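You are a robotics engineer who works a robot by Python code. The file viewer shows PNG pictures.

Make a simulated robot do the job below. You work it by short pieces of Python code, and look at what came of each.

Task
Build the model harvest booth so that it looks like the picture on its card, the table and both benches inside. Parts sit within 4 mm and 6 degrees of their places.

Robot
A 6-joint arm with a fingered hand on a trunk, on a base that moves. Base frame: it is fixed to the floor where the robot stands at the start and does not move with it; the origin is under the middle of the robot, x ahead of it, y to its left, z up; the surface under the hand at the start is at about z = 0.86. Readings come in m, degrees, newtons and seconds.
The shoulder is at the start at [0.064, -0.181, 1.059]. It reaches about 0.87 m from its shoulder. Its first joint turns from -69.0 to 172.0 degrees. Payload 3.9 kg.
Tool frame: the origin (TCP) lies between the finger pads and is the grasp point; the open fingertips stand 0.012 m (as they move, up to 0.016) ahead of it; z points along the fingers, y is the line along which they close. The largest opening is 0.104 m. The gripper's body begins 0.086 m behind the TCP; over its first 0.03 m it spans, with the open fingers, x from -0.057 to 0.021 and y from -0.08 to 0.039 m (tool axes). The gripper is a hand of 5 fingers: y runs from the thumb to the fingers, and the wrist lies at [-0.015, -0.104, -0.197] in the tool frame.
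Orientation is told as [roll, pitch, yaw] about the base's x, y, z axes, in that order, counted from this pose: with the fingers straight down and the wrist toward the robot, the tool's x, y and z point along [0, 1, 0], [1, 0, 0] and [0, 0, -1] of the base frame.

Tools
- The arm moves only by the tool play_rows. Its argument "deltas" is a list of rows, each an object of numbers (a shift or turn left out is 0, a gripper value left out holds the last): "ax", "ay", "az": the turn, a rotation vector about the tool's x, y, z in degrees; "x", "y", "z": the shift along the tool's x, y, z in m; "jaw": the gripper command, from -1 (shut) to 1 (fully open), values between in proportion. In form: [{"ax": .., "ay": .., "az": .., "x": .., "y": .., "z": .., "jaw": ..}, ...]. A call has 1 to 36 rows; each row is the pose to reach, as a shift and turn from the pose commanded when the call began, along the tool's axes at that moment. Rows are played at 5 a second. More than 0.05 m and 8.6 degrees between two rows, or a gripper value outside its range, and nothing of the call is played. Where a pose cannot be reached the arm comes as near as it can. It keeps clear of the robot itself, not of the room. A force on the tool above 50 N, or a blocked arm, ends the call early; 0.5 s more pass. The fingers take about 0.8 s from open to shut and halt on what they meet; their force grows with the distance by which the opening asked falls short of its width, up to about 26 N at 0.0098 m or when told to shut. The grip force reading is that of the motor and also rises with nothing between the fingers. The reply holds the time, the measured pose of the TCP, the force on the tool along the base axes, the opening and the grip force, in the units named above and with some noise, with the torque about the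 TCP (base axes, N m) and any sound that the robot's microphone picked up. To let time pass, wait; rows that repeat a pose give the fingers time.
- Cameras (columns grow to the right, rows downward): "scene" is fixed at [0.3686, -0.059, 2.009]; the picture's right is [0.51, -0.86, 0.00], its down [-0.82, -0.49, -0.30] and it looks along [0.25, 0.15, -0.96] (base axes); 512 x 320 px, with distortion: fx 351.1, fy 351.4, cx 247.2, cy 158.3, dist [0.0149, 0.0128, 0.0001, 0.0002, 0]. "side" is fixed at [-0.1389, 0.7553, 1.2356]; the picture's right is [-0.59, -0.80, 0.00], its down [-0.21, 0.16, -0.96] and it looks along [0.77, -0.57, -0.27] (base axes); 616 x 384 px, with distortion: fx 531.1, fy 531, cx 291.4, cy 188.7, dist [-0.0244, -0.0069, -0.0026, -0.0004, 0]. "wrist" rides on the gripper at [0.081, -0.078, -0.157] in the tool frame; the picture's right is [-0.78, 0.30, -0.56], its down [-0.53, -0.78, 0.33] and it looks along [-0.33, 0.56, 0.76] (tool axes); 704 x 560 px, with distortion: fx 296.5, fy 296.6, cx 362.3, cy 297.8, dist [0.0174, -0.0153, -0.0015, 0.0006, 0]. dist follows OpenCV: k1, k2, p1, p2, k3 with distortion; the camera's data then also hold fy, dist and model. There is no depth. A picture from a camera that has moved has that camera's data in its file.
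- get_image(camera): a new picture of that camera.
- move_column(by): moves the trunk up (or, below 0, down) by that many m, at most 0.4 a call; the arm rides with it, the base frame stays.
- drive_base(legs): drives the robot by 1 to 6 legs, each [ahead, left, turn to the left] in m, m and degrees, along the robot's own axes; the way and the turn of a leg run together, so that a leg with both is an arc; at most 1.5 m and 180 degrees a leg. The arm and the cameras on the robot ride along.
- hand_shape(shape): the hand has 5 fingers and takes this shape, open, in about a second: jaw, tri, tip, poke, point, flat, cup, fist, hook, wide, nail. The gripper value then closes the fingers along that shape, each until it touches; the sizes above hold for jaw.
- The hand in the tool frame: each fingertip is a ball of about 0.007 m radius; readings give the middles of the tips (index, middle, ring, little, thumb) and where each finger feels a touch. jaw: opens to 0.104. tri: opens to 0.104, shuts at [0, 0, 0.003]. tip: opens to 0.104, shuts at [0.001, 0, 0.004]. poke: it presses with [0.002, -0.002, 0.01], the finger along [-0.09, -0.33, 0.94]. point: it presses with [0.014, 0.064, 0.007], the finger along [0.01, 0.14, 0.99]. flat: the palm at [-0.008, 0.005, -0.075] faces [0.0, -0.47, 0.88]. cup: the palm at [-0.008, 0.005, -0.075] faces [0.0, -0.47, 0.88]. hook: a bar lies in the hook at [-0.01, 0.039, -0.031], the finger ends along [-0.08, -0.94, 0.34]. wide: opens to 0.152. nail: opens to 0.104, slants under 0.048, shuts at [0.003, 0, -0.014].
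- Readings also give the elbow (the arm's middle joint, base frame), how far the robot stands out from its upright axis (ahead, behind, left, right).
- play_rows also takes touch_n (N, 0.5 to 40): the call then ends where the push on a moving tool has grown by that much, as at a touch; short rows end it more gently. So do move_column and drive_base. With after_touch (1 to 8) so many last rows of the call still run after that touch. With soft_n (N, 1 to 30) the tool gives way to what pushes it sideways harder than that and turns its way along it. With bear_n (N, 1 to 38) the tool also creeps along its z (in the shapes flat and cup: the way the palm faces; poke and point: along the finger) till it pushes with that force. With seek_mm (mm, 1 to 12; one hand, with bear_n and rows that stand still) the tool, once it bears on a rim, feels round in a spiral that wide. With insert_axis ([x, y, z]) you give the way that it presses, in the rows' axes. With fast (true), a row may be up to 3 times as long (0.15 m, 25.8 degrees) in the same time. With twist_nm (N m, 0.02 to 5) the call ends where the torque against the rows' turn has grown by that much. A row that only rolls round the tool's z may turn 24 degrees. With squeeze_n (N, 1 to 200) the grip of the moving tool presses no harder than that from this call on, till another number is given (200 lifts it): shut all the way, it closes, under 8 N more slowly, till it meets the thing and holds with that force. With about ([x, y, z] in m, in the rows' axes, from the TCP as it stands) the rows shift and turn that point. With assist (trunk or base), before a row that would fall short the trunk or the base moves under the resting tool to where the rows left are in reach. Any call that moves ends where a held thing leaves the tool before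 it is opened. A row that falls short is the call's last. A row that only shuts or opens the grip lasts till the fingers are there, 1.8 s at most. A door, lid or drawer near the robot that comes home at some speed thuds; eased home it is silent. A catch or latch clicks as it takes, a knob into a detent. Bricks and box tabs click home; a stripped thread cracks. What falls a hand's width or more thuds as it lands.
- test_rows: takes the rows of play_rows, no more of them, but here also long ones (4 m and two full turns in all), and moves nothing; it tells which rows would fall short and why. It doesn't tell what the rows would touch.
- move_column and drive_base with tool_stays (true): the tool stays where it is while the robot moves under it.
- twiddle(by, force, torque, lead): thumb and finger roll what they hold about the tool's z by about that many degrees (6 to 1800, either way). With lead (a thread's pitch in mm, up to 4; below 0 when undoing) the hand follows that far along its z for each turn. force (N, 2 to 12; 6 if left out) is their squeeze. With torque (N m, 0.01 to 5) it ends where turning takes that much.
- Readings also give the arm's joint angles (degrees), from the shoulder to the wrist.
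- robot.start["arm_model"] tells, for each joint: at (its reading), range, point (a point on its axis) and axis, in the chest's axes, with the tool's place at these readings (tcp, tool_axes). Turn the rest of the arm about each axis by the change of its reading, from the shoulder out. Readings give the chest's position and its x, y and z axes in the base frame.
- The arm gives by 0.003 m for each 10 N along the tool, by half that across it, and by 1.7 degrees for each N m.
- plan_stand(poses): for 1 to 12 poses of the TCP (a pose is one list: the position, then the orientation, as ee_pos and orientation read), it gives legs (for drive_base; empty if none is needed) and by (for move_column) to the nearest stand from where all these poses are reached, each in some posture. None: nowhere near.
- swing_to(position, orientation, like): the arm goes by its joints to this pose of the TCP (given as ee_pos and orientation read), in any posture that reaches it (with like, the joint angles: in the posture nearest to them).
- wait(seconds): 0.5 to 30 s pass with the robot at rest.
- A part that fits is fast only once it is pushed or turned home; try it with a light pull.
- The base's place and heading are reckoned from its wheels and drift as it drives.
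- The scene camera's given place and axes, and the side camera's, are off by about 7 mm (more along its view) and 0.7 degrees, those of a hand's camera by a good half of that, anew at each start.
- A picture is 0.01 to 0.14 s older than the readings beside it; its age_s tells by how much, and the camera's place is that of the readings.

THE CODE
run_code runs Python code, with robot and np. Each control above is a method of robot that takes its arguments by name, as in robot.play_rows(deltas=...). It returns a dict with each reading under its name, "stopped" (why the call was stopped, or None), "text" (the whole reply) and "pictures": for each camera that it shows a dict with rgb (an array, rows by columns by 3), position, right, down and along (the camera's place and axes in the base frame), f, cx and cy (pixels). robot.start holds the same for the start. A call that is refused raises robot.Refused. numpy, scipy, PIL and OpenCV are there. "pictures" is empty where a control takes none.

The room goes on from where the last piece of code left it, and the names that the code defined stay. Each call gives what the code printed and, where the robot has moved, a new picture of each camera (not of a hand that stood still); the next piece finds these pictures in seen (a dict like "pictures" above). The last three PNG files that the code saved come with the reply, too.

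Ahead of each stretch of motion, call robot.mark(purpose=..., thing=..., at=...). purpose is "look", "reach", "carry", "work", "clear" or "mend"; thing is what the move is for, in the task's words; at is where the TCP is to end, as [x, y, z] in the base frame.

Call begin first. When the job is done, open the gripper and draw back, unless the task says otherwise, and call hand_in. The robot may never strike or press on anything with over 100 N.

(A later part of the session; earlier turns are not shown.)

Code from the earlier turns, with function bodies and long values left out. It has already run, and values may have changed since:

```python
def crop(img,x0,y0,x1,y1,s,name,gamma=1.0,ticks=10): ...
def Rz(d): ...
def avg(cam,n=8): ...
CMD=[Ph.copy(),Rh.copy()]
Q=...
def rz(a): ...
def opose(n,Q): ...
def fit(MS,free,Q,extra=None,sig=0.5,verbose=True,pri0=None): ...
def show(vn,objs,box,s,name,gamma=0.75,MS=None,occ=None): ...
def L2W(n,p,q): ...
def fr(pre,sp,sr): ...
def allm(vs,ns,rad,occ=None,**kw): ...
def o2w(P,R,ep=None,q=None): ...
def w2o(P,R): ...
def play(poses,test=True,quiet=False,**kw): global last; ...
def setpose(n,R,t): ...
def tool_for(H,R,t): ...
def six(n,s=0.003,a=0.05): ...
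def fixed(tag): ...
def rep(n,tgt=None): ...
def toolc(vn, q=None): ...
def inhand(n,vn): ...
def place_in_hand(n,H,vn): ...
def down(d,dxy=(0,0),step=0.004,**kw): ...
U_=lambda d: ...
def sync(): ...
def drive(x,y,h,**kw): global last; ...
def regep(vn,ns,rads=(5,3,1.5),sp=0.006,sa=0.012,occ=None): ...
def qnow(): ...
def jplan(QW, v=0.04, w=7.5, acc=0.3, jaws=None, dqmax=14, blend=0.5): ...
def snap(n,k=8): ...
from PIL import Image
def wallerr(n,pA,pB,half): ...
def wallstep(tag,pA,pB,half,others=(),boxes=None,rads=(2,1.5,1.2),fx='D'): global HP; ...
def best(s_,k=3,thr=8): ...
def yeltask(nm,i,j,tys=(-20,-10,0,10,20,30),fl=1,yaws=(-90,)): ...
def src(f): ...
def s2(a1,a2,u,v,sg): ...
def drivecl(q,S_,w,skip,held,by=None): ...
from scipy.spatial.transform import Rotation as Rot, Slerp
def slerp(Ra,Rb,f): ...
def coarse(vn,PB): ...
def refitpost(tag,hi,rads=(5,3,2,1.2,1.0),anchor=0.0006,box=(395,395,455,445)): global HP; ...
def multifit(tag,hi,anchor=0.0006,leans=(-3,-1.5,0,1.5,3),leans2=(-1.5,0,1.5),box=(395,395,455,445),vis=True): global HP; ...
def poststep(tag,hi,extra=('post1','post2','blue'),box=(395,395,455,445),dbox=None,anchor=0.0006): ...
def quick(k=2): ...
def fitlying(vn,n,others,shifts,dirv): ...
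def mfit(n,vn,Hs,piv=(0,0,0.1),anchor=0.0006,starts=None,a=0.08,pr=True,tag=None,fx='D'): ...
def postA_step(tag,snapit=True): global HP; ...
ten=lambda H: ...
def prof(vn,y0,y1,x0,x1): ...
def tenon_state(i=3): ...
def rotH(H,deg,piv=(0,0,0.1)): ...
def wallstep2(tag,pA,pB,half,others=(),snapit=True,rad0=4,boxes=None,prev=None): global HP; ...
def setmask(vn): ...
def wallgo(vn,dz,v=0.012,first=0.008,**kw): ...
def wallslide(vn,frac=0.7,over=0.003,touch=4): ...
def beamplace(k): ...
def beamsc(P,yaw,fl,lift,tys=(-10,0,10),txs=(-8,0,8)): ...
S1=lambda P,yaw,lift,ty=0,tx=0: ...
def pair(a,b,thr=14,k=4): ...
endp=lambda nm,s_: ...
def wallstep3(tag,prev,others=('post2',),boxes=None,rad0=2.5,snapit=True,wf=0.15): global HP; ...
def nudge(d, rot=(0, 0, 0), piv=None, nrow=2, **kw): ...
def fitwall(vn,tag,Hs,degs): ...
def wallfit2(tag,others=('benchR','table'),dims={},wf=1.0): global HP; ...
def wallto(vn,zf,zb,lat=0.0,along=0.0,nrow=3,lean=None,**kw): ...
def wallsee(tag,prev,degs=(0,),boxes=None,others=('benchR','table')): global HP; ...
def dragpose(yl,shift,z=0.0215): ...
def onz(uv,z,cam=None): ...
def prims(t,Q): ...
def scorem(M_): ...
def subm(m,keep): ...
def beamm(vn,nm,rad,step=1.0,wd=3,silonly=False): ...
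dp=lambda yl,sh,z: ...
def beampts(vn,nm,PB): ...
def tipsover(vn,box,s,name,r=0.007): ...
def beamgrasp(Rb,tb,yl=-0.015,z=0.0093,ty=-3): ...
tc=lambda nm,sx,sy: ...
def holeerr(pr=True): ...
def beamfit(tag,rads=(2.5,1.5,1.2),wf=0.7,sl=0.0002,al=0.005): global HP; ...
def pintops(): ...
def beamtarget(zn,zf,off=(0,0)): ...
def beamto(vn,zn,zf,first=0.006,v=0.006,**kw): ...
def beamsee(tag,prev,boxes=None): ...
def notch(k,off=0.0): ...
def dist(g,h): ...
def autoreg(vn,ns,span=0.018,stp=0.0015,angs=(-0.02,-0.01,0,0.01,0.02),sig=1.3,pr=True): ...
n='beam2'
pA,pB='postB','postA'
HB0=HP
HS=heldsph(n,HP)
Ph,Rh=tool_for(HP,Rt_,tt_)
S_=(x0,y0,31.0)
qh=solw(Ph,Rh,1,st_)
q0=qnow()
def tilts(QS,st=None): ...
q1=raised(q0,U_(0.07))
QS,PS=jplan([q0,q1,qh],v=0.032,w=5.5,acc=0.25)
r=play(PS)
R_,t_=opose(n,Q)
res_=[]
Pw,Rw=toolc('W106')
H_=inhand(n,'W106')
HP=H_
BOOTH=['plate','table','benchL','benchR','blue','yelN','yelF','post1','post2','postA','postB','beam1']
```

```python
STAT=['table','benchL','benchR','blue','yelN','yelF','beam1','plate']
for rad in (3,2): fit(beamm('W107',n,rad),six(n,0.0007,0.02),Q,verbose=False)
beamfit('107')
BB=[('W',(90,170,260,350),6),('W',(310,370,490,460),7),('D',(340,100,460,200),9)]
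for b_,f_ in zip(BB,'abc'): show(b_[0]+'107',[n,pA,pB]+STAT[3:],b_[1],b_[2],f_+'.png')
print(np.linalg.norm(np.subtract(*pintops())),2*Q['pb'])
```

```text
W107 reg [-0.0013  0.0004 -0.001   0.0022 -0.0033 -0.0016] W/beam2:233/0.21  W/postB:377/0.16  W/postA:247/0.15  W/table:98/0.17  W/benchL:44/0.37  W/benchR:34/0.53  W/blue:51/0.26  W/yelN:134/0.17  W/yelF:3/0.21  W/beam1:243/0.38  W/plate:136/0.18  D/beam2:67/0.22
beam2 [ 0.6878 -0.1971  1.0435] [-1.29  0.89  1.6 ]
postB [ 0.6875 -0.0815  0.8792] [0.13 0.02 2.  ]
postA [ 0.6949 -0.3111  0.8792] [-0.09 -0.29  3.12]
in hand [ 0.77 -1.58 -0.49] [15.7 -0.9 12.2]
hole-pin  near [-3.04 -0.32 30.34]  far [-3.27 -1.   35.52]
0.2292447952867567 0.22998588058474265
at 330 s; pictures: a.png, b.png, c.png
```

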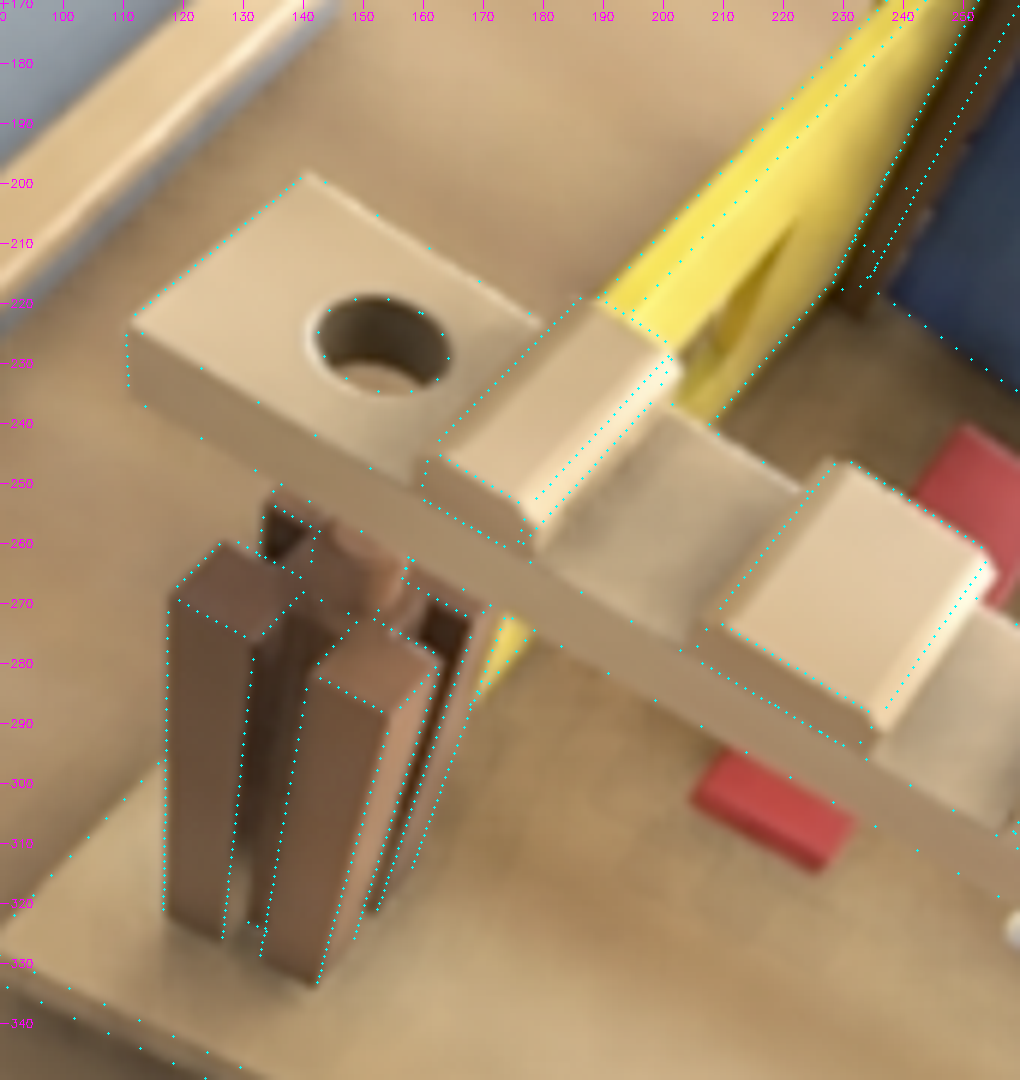

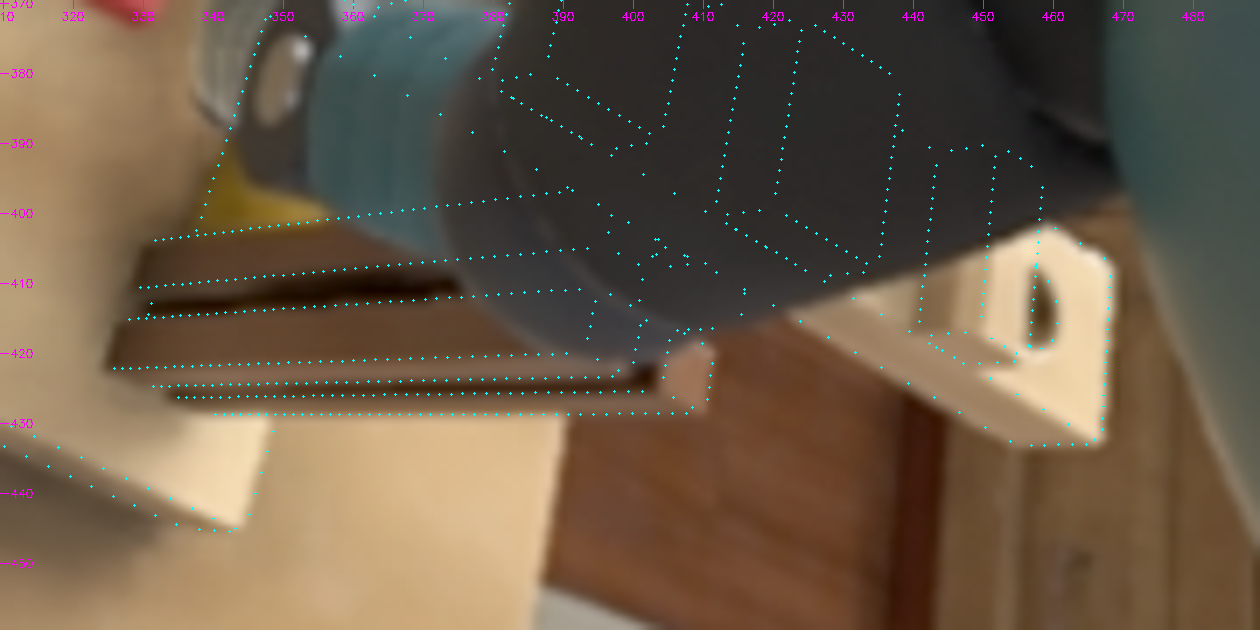

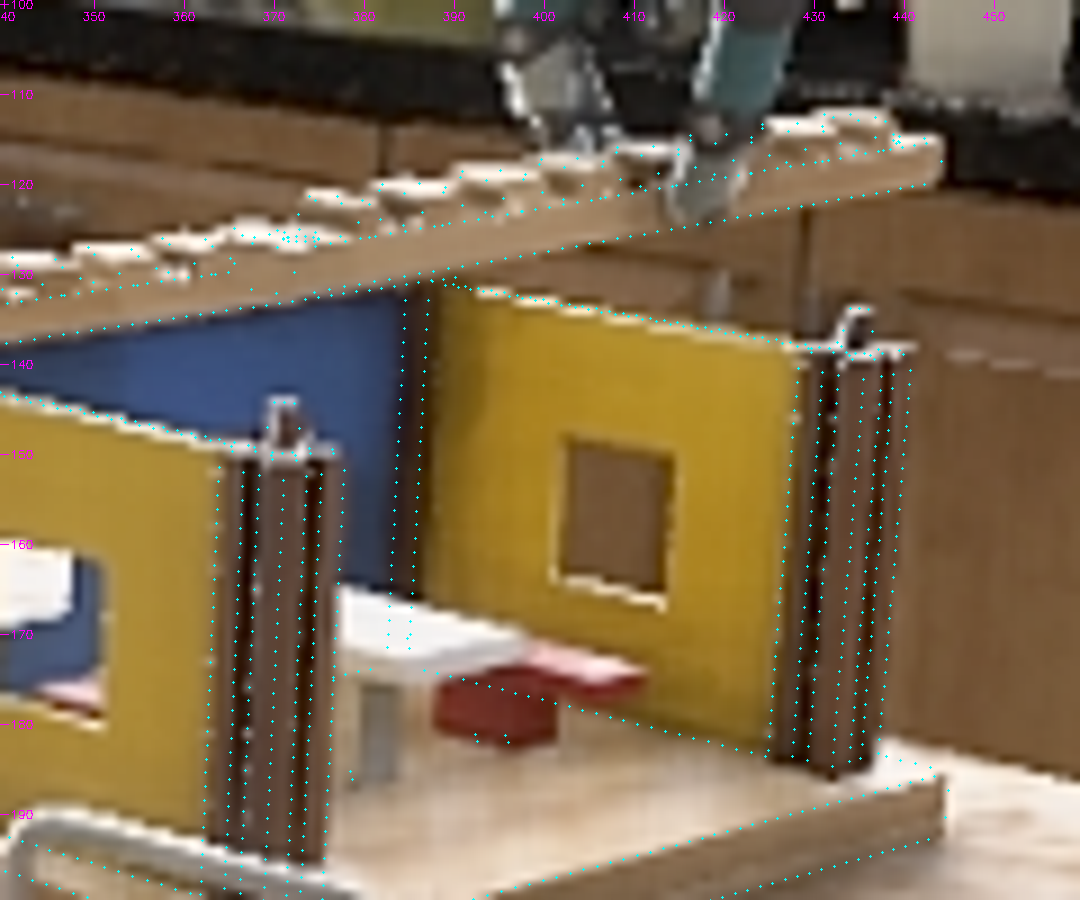

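```python
robot.mark(purpose="carry",thing="second roof beam",at=[float(x) for x in w2o(*tool_for(HP,*beamtarget(-0.0113,-0.0113)))[0]])
r=beamto('W107',0.0035,0.0035,touch_n=3)
BB=[('W',(90,170,260,350),6),('W',(310,370,490,460),7),('D',(340,110,460,200),9)]
beamsee('108','W107')
```

```text
move [  2.96   0.47 -29.76] [ 1.32 -0.85  0.07]
rows 7 margin 54 slack 0.075 elbow z 1.197 max dq 2 err 0.0000 end q [ 16.  65.   0.  67.  52. -58.  11.]
{'stopped': None, 'clock': 332.8, 'ee_pos': [0.6881, -0.2244, 1.0276], 'orientation': [-1.6, -1.9, 0.8], 'ft_force': [0.6, 0.4, -0.3], 'torque': [0.0, -0.02, 0.0], 'gripper_width': 0.014, 'grasp_force': 8.3}
fingertips: [[0.008, 0.0148, 0.0045], [-0.009, 0.0141, 0.0042], [-0.0251, -0.0049, -0.0657], [-0.0372, -0.0049, -0.0705], [0.0003, -0.0172, 0.0034]]
touch: [[0.0092, 0.0094, 0.0044], [-0.009, 0.0089, 0.0044], -, -, [-0.0008, -0.0111, 0.0034]]
joints allow a turn about the tool's z of: [90.0, -30.0]
W108 reg [-0.0008  0.0011 -0.0013  0.0028 -0.0041 -0.0012] W/beam2:214/0.29  W/postB:377/0.14  W/postA:270/0.12  W/table:60/0.32  W/benchL:56/0.37  W/benchR:14/0.28  W/blue:25/0.66  W/yelN:160/0.28  W/yelF:1/0.10  W/beam1:258/0.37  W/plate:140/0.12  D/beam2:72/0.25
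beam2 [ 0.6907 -0.1965  1.0147] [-0.08 -0.5   0.93]
postB [ 0.6878 -0.0814  0.879 ] [ 0.2  -0.32  2.2 ]
postA [ 0.6949 -0.3111  0.8793] [-0.08 -0.22  2.58]
in hand [ 0.28 -1.64  0.31] [16.3 -0.7 12.4]
hole-pin  near [1.73 0.26 4.29]  far [-1.85 -0.47  4.31]
at 333 s; pictures: scene, wrist, side, a.png, b.png, c.png
```

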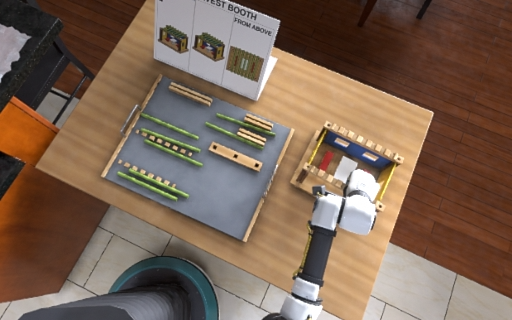

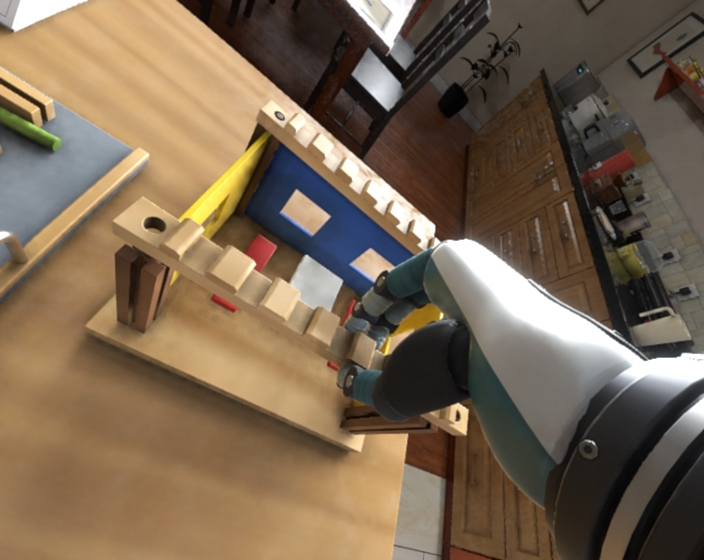

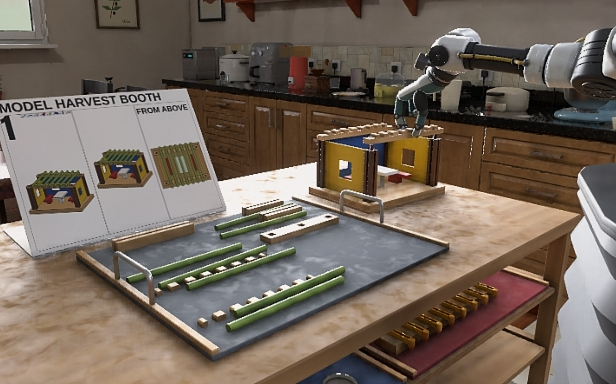

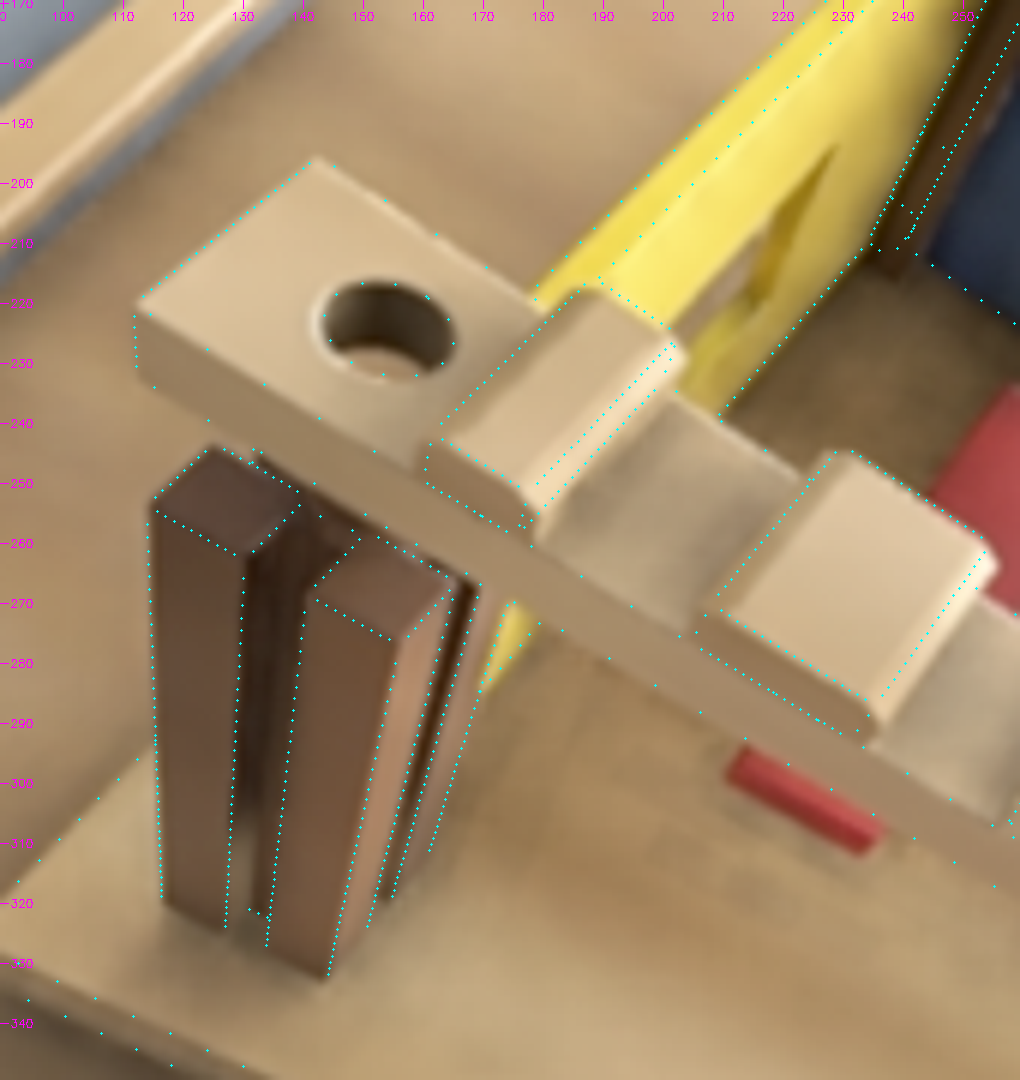

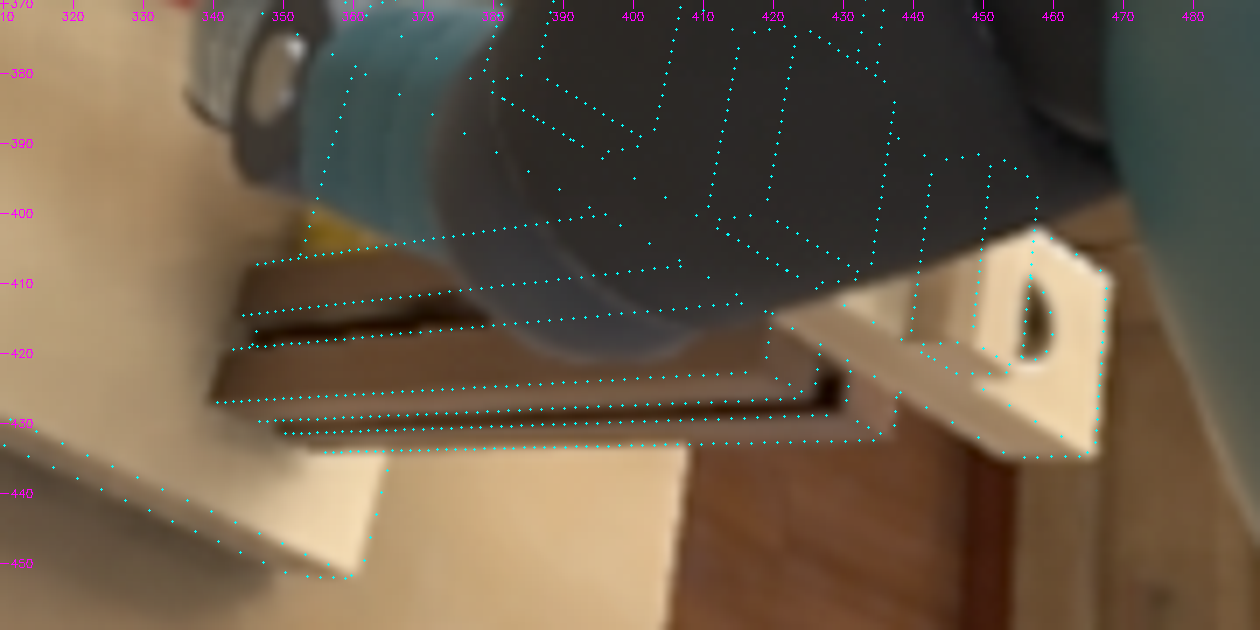

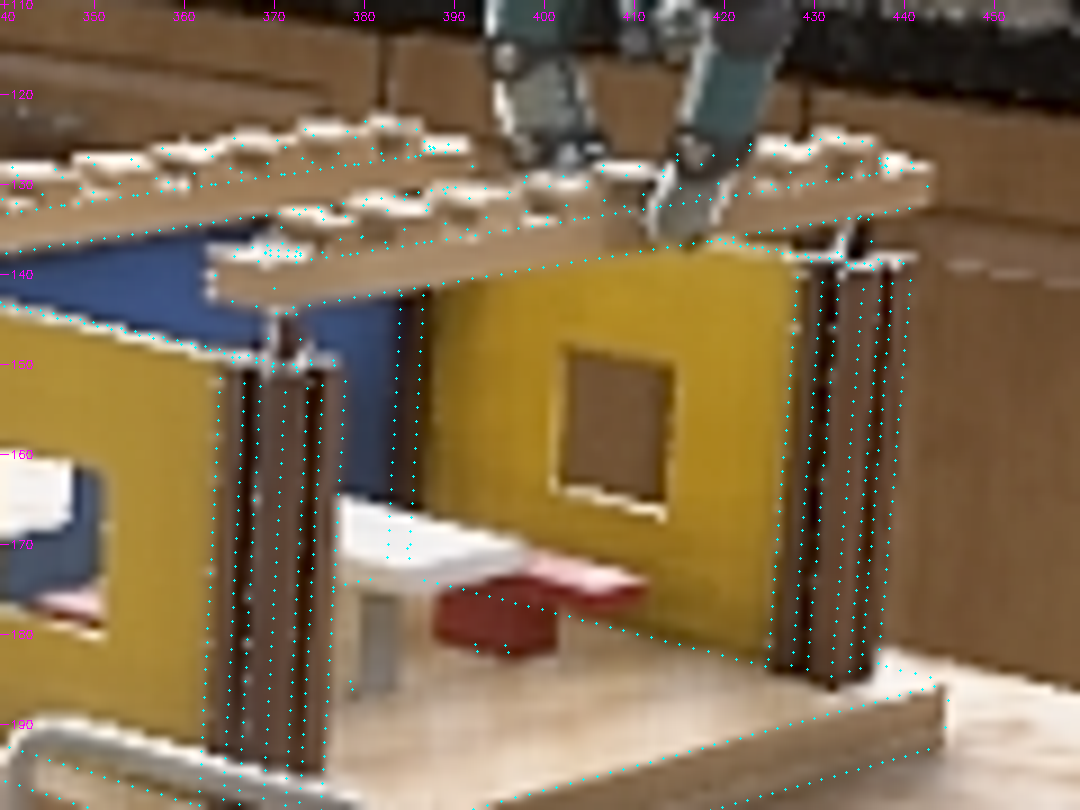

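```python
p0,R_=o2w(*CMD); piv=opose(n,Q)[1]; Rd=Rz(0.9)
ps_=[(*w2o(piv+Rd@(p0-piv)+[0.00005,0.0001,-d],Rd@R_),None) for d in (0.0008,0.002,0.004,0.006,0.0085)]
r=play(ps_,touch_n=2.5)
beamsee('109','W108')
```

```text
{'stopped': None, 'clock': 334.1, 'ee_pos': [0.6886, -0.2244, 1.0189], 'orientation': [-1.6, -1.8, 1.6], 'ft_force': [-0.3, -0.2, -0.2], 'torque': [0.03, -0.01, -0.04], 'gripper_width': 0.0138, 'grasp_force': 8.0}
fingertips: [[0.008, 0.0148, 0.0045], [-0.009, 0.0141, 0.0042], [-0.0251, -0.0049, -0.0657], [-0.0372, -0.0049, -0.0705], [0.0003, -0.0172, 0.0034]]
touch: [[0.0086, 0.0089, 0.0048], [-0.0085, 0.0081, 0.004], -, -, [-0.0002, -0.0104, 0.0022]]
joints allow a turn about the tool's z of: [90.0, -30.0]
W109 reg [ 0.0007  0.0004 -0.0008  0.001  -0.0014 -0.0016] W/beam2:227/0.21  W/postB:361/0.12  W/postA:297/0.11  W/table:64/0.32  W/benchL:44/0.71  W/benchR:2/0.50  W/blue:23/0.64  W/yelN:171/0.25  W/yelF:1/0.36  W/beam1:228/0.41  W/plate:141/0.14  D/beam2:72/0.16
beam2 [ 0.6909 -0.196   1.0069] [ 2.31 -1.84  2.79]
postB [ 0.6881 -0.0813  0.8788] [ 0.11 -0.12  1.95]
postA [ 0.695  -0.3112  0.8794] [-0.13  0.36  2.49]
in hand [-1.3   0.82 -0.49] [16.3 -1.  11.4]
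hole-pin  near [-2.58  0.36  1.33]  far [ 0.93  0.06 -8.45]
at 334 s; pictures: scene, wrist, side, a.png, b.png, c.png
```

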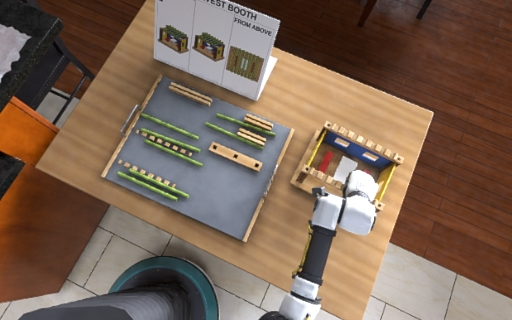

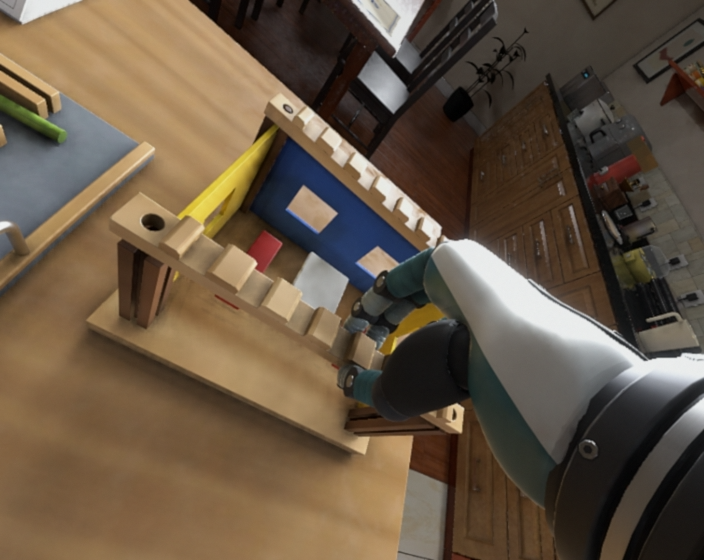

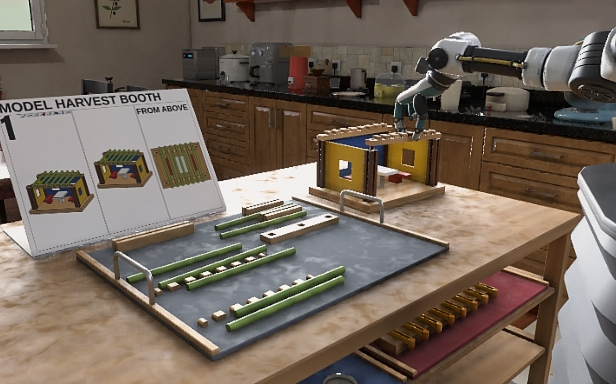

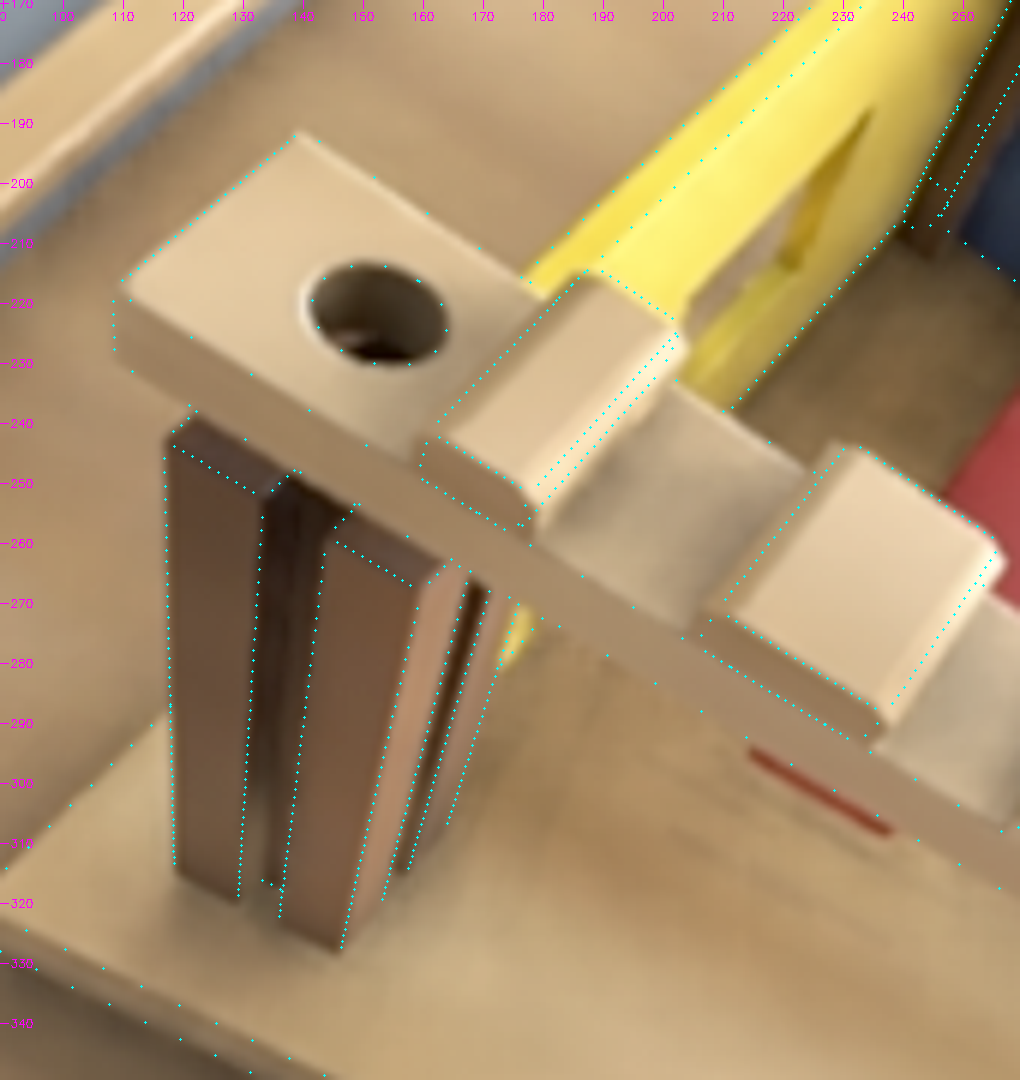

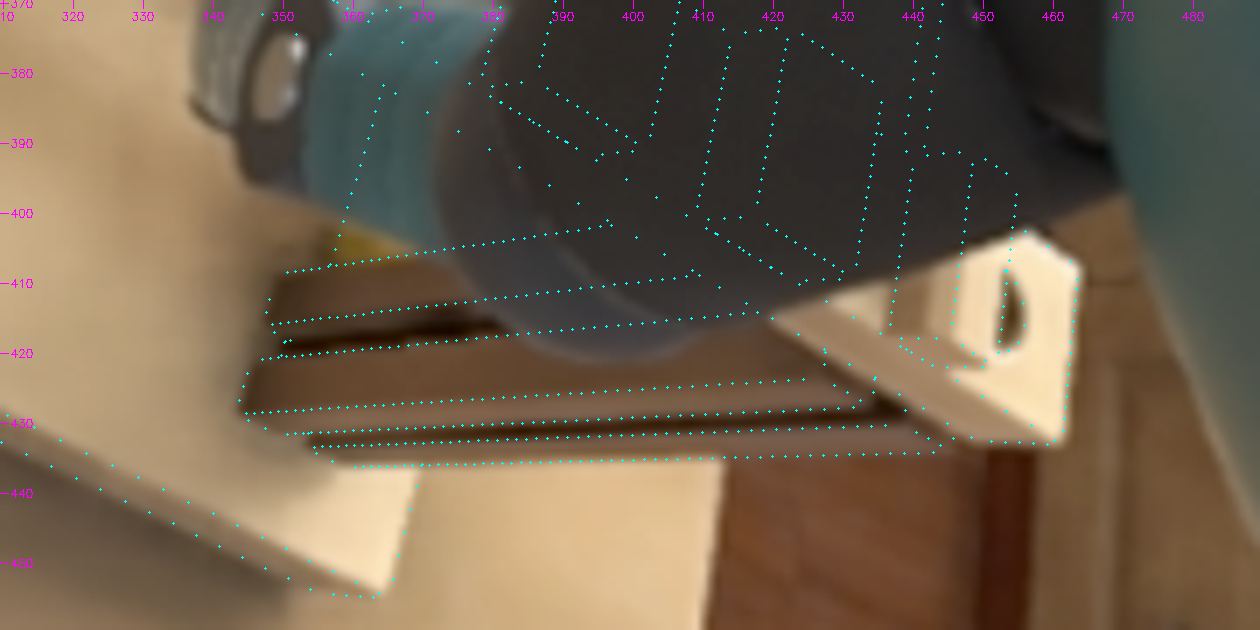

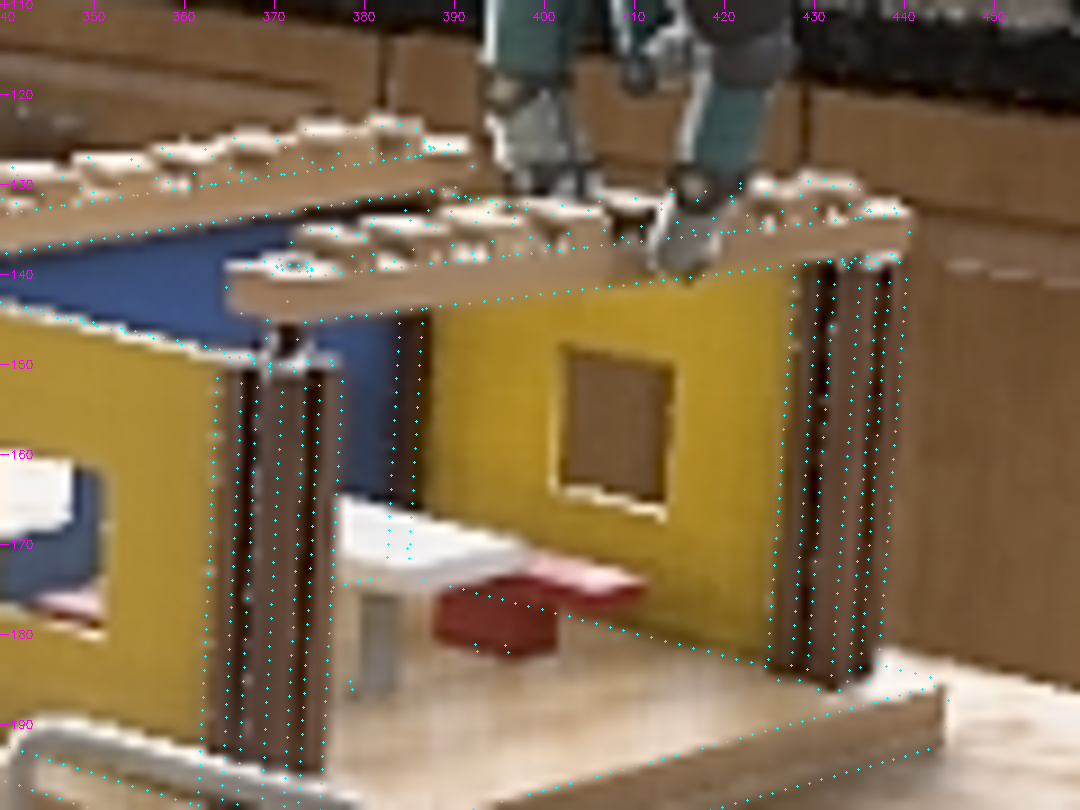

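```python
p0,R_=o2w(*CMD); piv=L2W(n,(0,-Q['pb'],0.005),Q); ax=rz(Q['plate.a'])[:,0]
ps_=[]
for yw,pt in ((-0.35,0),(-0.7,-0.1),(-0.7,-0.7),(-0.7,-1.3)):
    Rd=Rz(yw)@Rot.from_rotvec(ax*np.radians(pt)).as_matrix(); ps_.append((*w2o(piv+Rd@(p0-piv)+[-0.0002,0,0],Rd@R_),None))
print([((o2w(p[0],p[1])[0]-p0)*1000).round(2) for p in ps_])
r=play(ps_,touch_n=2.5)
beamsee('110','W109')
```

```text
[array([0.39, 0.03, 0.  ]), array([ 0.99,  0.08, -0.17]), array([ 0.98,  0.2 , -1.19]), array([ 0.98,  0.3 , -2.21])]
{'stopped': None, 'clock': 335.3, 'ee_pos': [0.69, -0.2229, 1.0171], 'orientation': [-2.7, -1.7, 1.2], 'ft_force': [0.7, -0.4, -0.1], 'torque': [0.01, -0.02, -0.03], 'gripper_width': 0.0138, 'grasp_force': 7.9}
fingertips: [[0.008, 0.0148, 0.0045], [-0.009, 0.0141, 0.0042], [-0.0251, -0.0049, -0.0657], [-0.0372, -0.0049, -0.0705], [0.0003, -0.0172, 0.0034]]
touch: [[0.0084, 0.0092, 0.0032], [-0.0091, 0.0092, 0.0042], -, -, [-0.0005, -0.0105, 0.0032]]
joints allow a turn about the tool's z of: [90.0, -30.0]
W110 reg [ 0.0013 -0.0002 -0.0012 -0.0006  0.004  -0.0002] W/beam2:193/0.31  W/postB:350/0.12  W/postA:282/0.12  W/table:65/0.31  W/benchL:31/0.34  W/benchR:5/0.19  W/blue:22/0.58  W/yelN:173/0.18  W/beam1:241/0.42  W/plate:140/0.19  D/beam2:72/0.32
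beam2 [ 0.6923 -0.1954  1.0027] [ 0.29 -1.94  2.39]
postB [ 0.6879 -0.0814  0.879 ] [-0.23 -0.14  2.04]
postA [ 0.695  -0.3112  0.8794] [-0.13  0.56  2.52]
in hand [-1.76 -0.11 -0.7 ] [16.3 -1.1 13.9]
hole-pin  near [-0.05  0.31 -7.01]  far [ 0.79  0.55 -8.59]
at 335 s; pictures: scene, wrist, side, a.png, b.png, c.png
```

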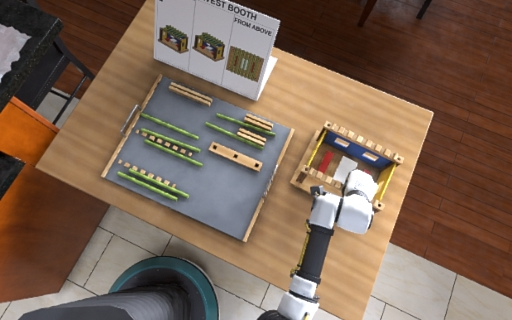

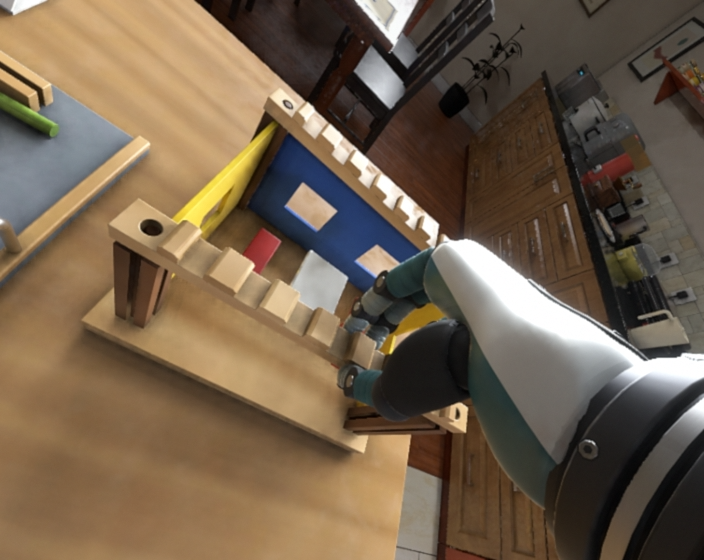

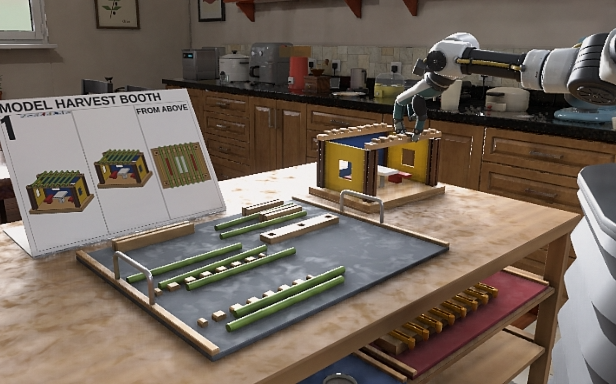

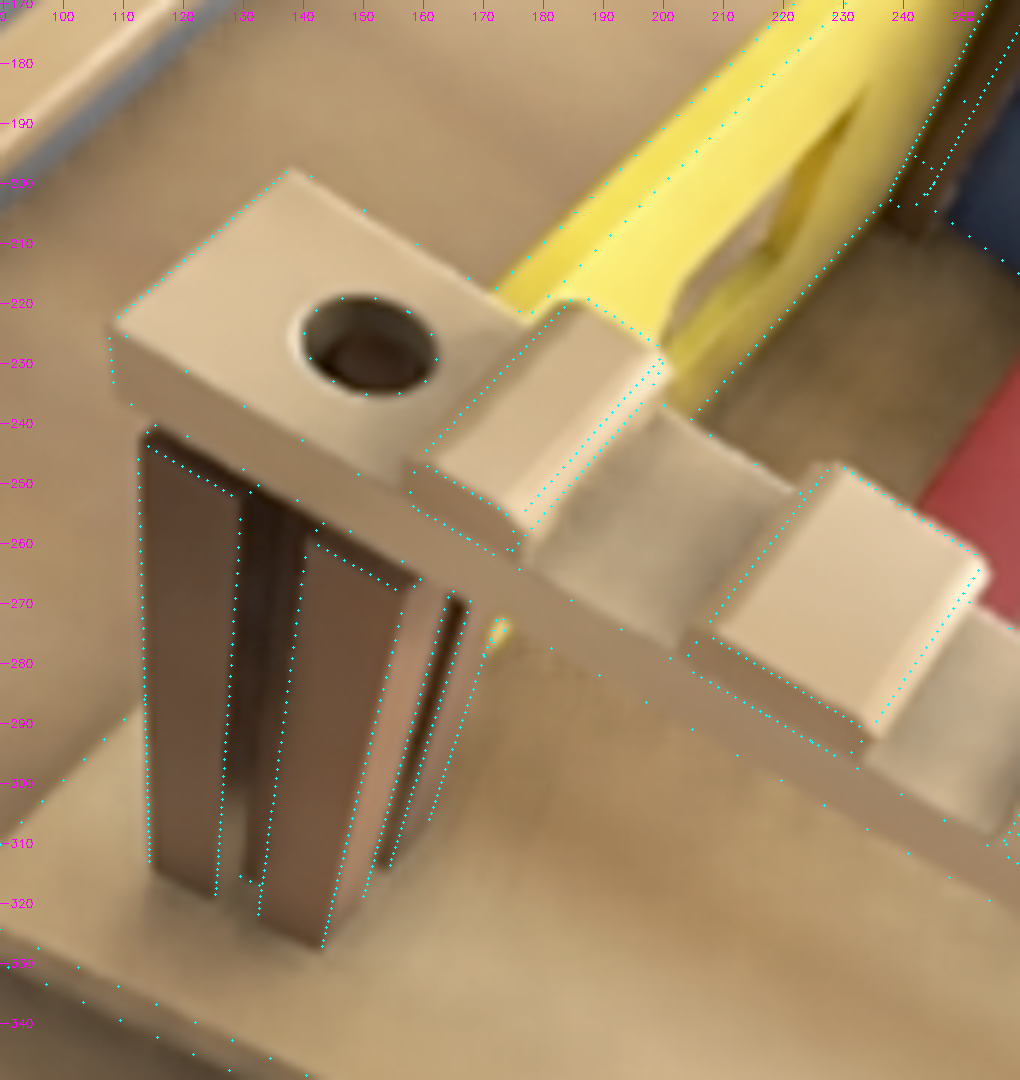

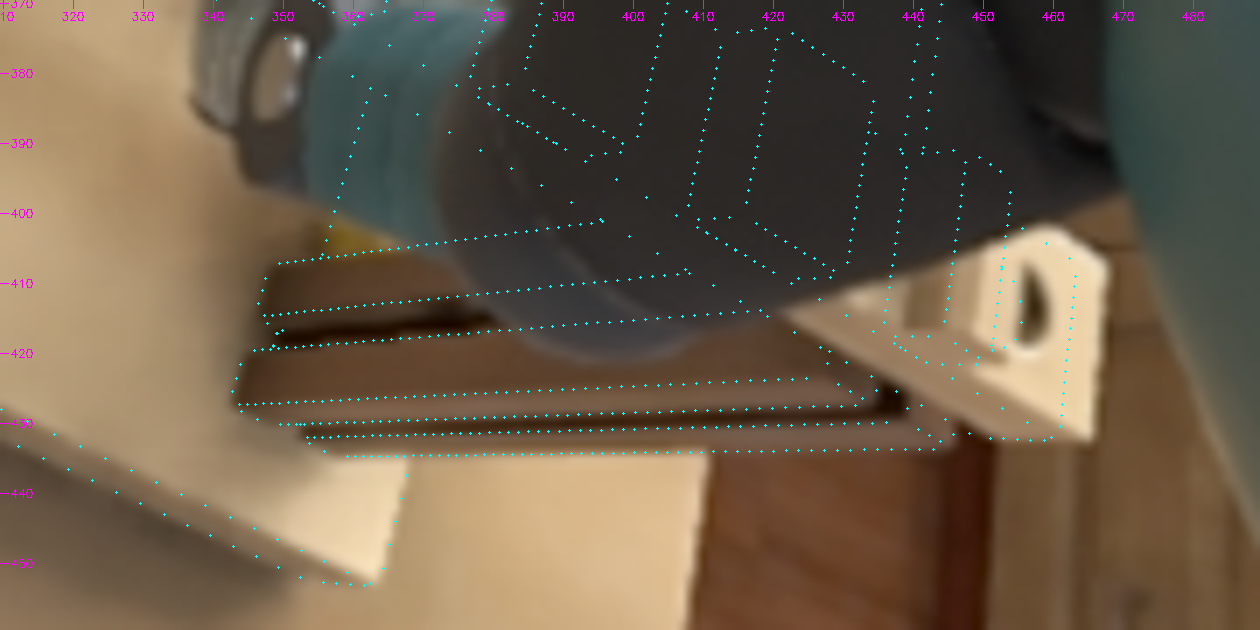

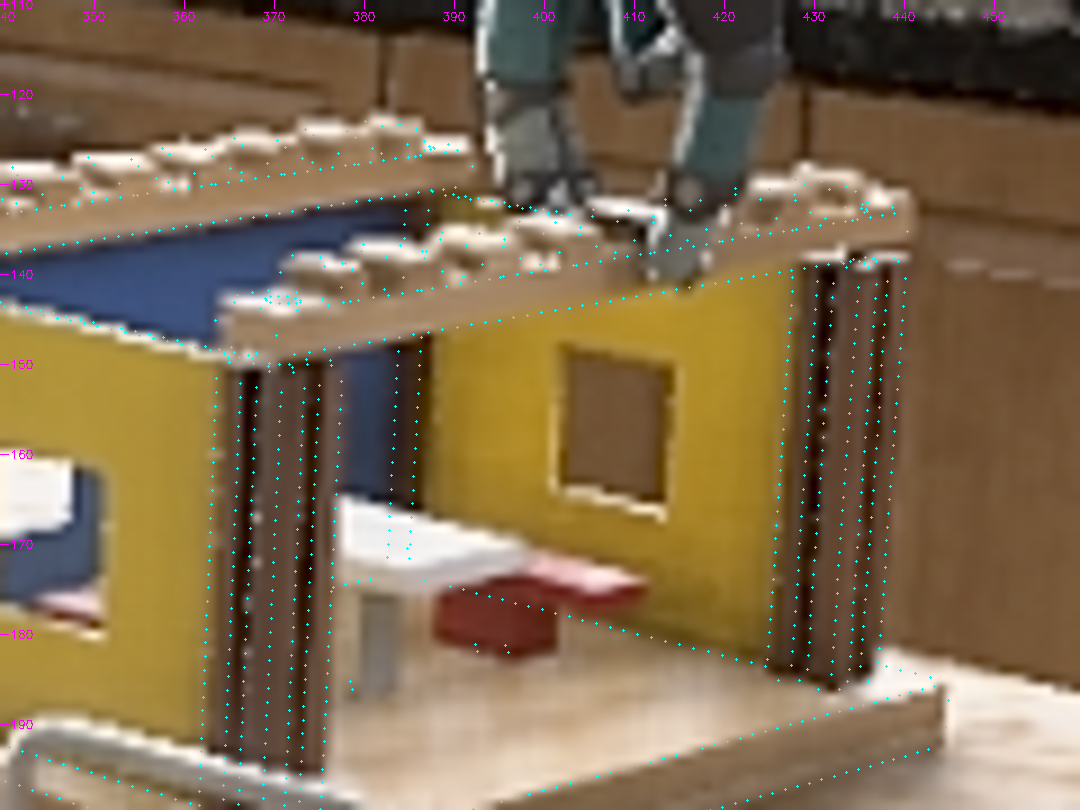

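```python
robot.mark(purpose="work",thing="second roof beam",at=[float(x) for x in CMD[0]-U_(0.006)])
r=down(0.009,step=0.002,touch_n=3)
snap('W111'); fixed('111'); setmask('W111')
for i in range(6): Q['W111:%d'%i]=Q['W110:%d'%i]
for rad in (3,1.5):
    M_=allm(['W111'],[pA,pB]+STAT,rad,step=2,silonly=rad>2); fit(M_,fr('W111:',0.003,0.004),Q,verbose=False)
setpose(n,*beamtarget(-0.0113,-0.0113))
for rad in (4,3): fit(beamm('W111',n,rad),six(n,0.0007,0.02),Q,verbose=False)
beamfit('111',rads=(2,1.5,1.2))
for b_,f_ in zip(BB,'abc'): show(b_[0]+'111',[n,pA,pB]+STAT[3:],b_[1],b_[2],f_+'.png')
```

```text
{'stopped': "stopped in row 5: the force on the tool changed by as much as was asked; the commanded pose now lies on the row's line, as far along as the tool got", 'clock': 336.9, 'ee_pos': [0.6892, -0.2224, 1.0125], 'orientation': [-2.8, -1.8, 1.2], 'ft_force': [-0.2, 0.2, 0.7], 'torque': [0.04, -0.01, -0.01], 'gripper_width': 0.0158, 'grasp_force': 7.7}
fingertips: [[0.0085, 0.0128, 0.0024], [-0.009, 0.0141, 0.0042], [-0.0251, -0.0049, -0.0657], [-0.0372, -0.0049, -0.0705], [0.0001, -0.0155, 0.0034]]
touch: [[0.0086, 0.0093, 0.0034], [-0.0087, 0.0083, 0.0038], -, -, [0.0, -0.011, 0.0038]]
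joints allow a turn about the tool's z of: [80.0, -30.0]
stopped in row 5: the force on the tool changed by as much as was asked; the commanded pose now lies on the row's line, as far along as the tool got
W111 reg [-0.0009  0.0005 -0.0005  0.0015 -0.0018 -0.001 ] W/beam2:229/0.23  W/postB:373/0.09  W/postA:272/0.11  W/table:66/0.27  W/benchL:42/0.43  W/benchR:3/0.40  W/blue:23/0.72  W/yelN:177/0.26  W/yelF:1/0.62  W/beam1:267/0.37  W/plate:139/0.10  D/beam2:72/0.20
beam2 [ 0.6917 -0.1958  0.9998] [ 0.22 -0.19  1.97]
postB [ 0.688  -0.0812  0.8788] [-0.05 -0.23  1.9 ]
postA [ 0.695  -0.3111  0.8793] [-0.16 -0.15  2.29]
in hand [ 0.52 -0.17 -0.32] [16.1 -1.  10.8]
hole-pin  near [ 0.31  0.18 -9.88]  far [  1.03  -0.06 -11.27]
at 337 s; pictures: scene, wrist, side, a.png, b.png, c.png
```

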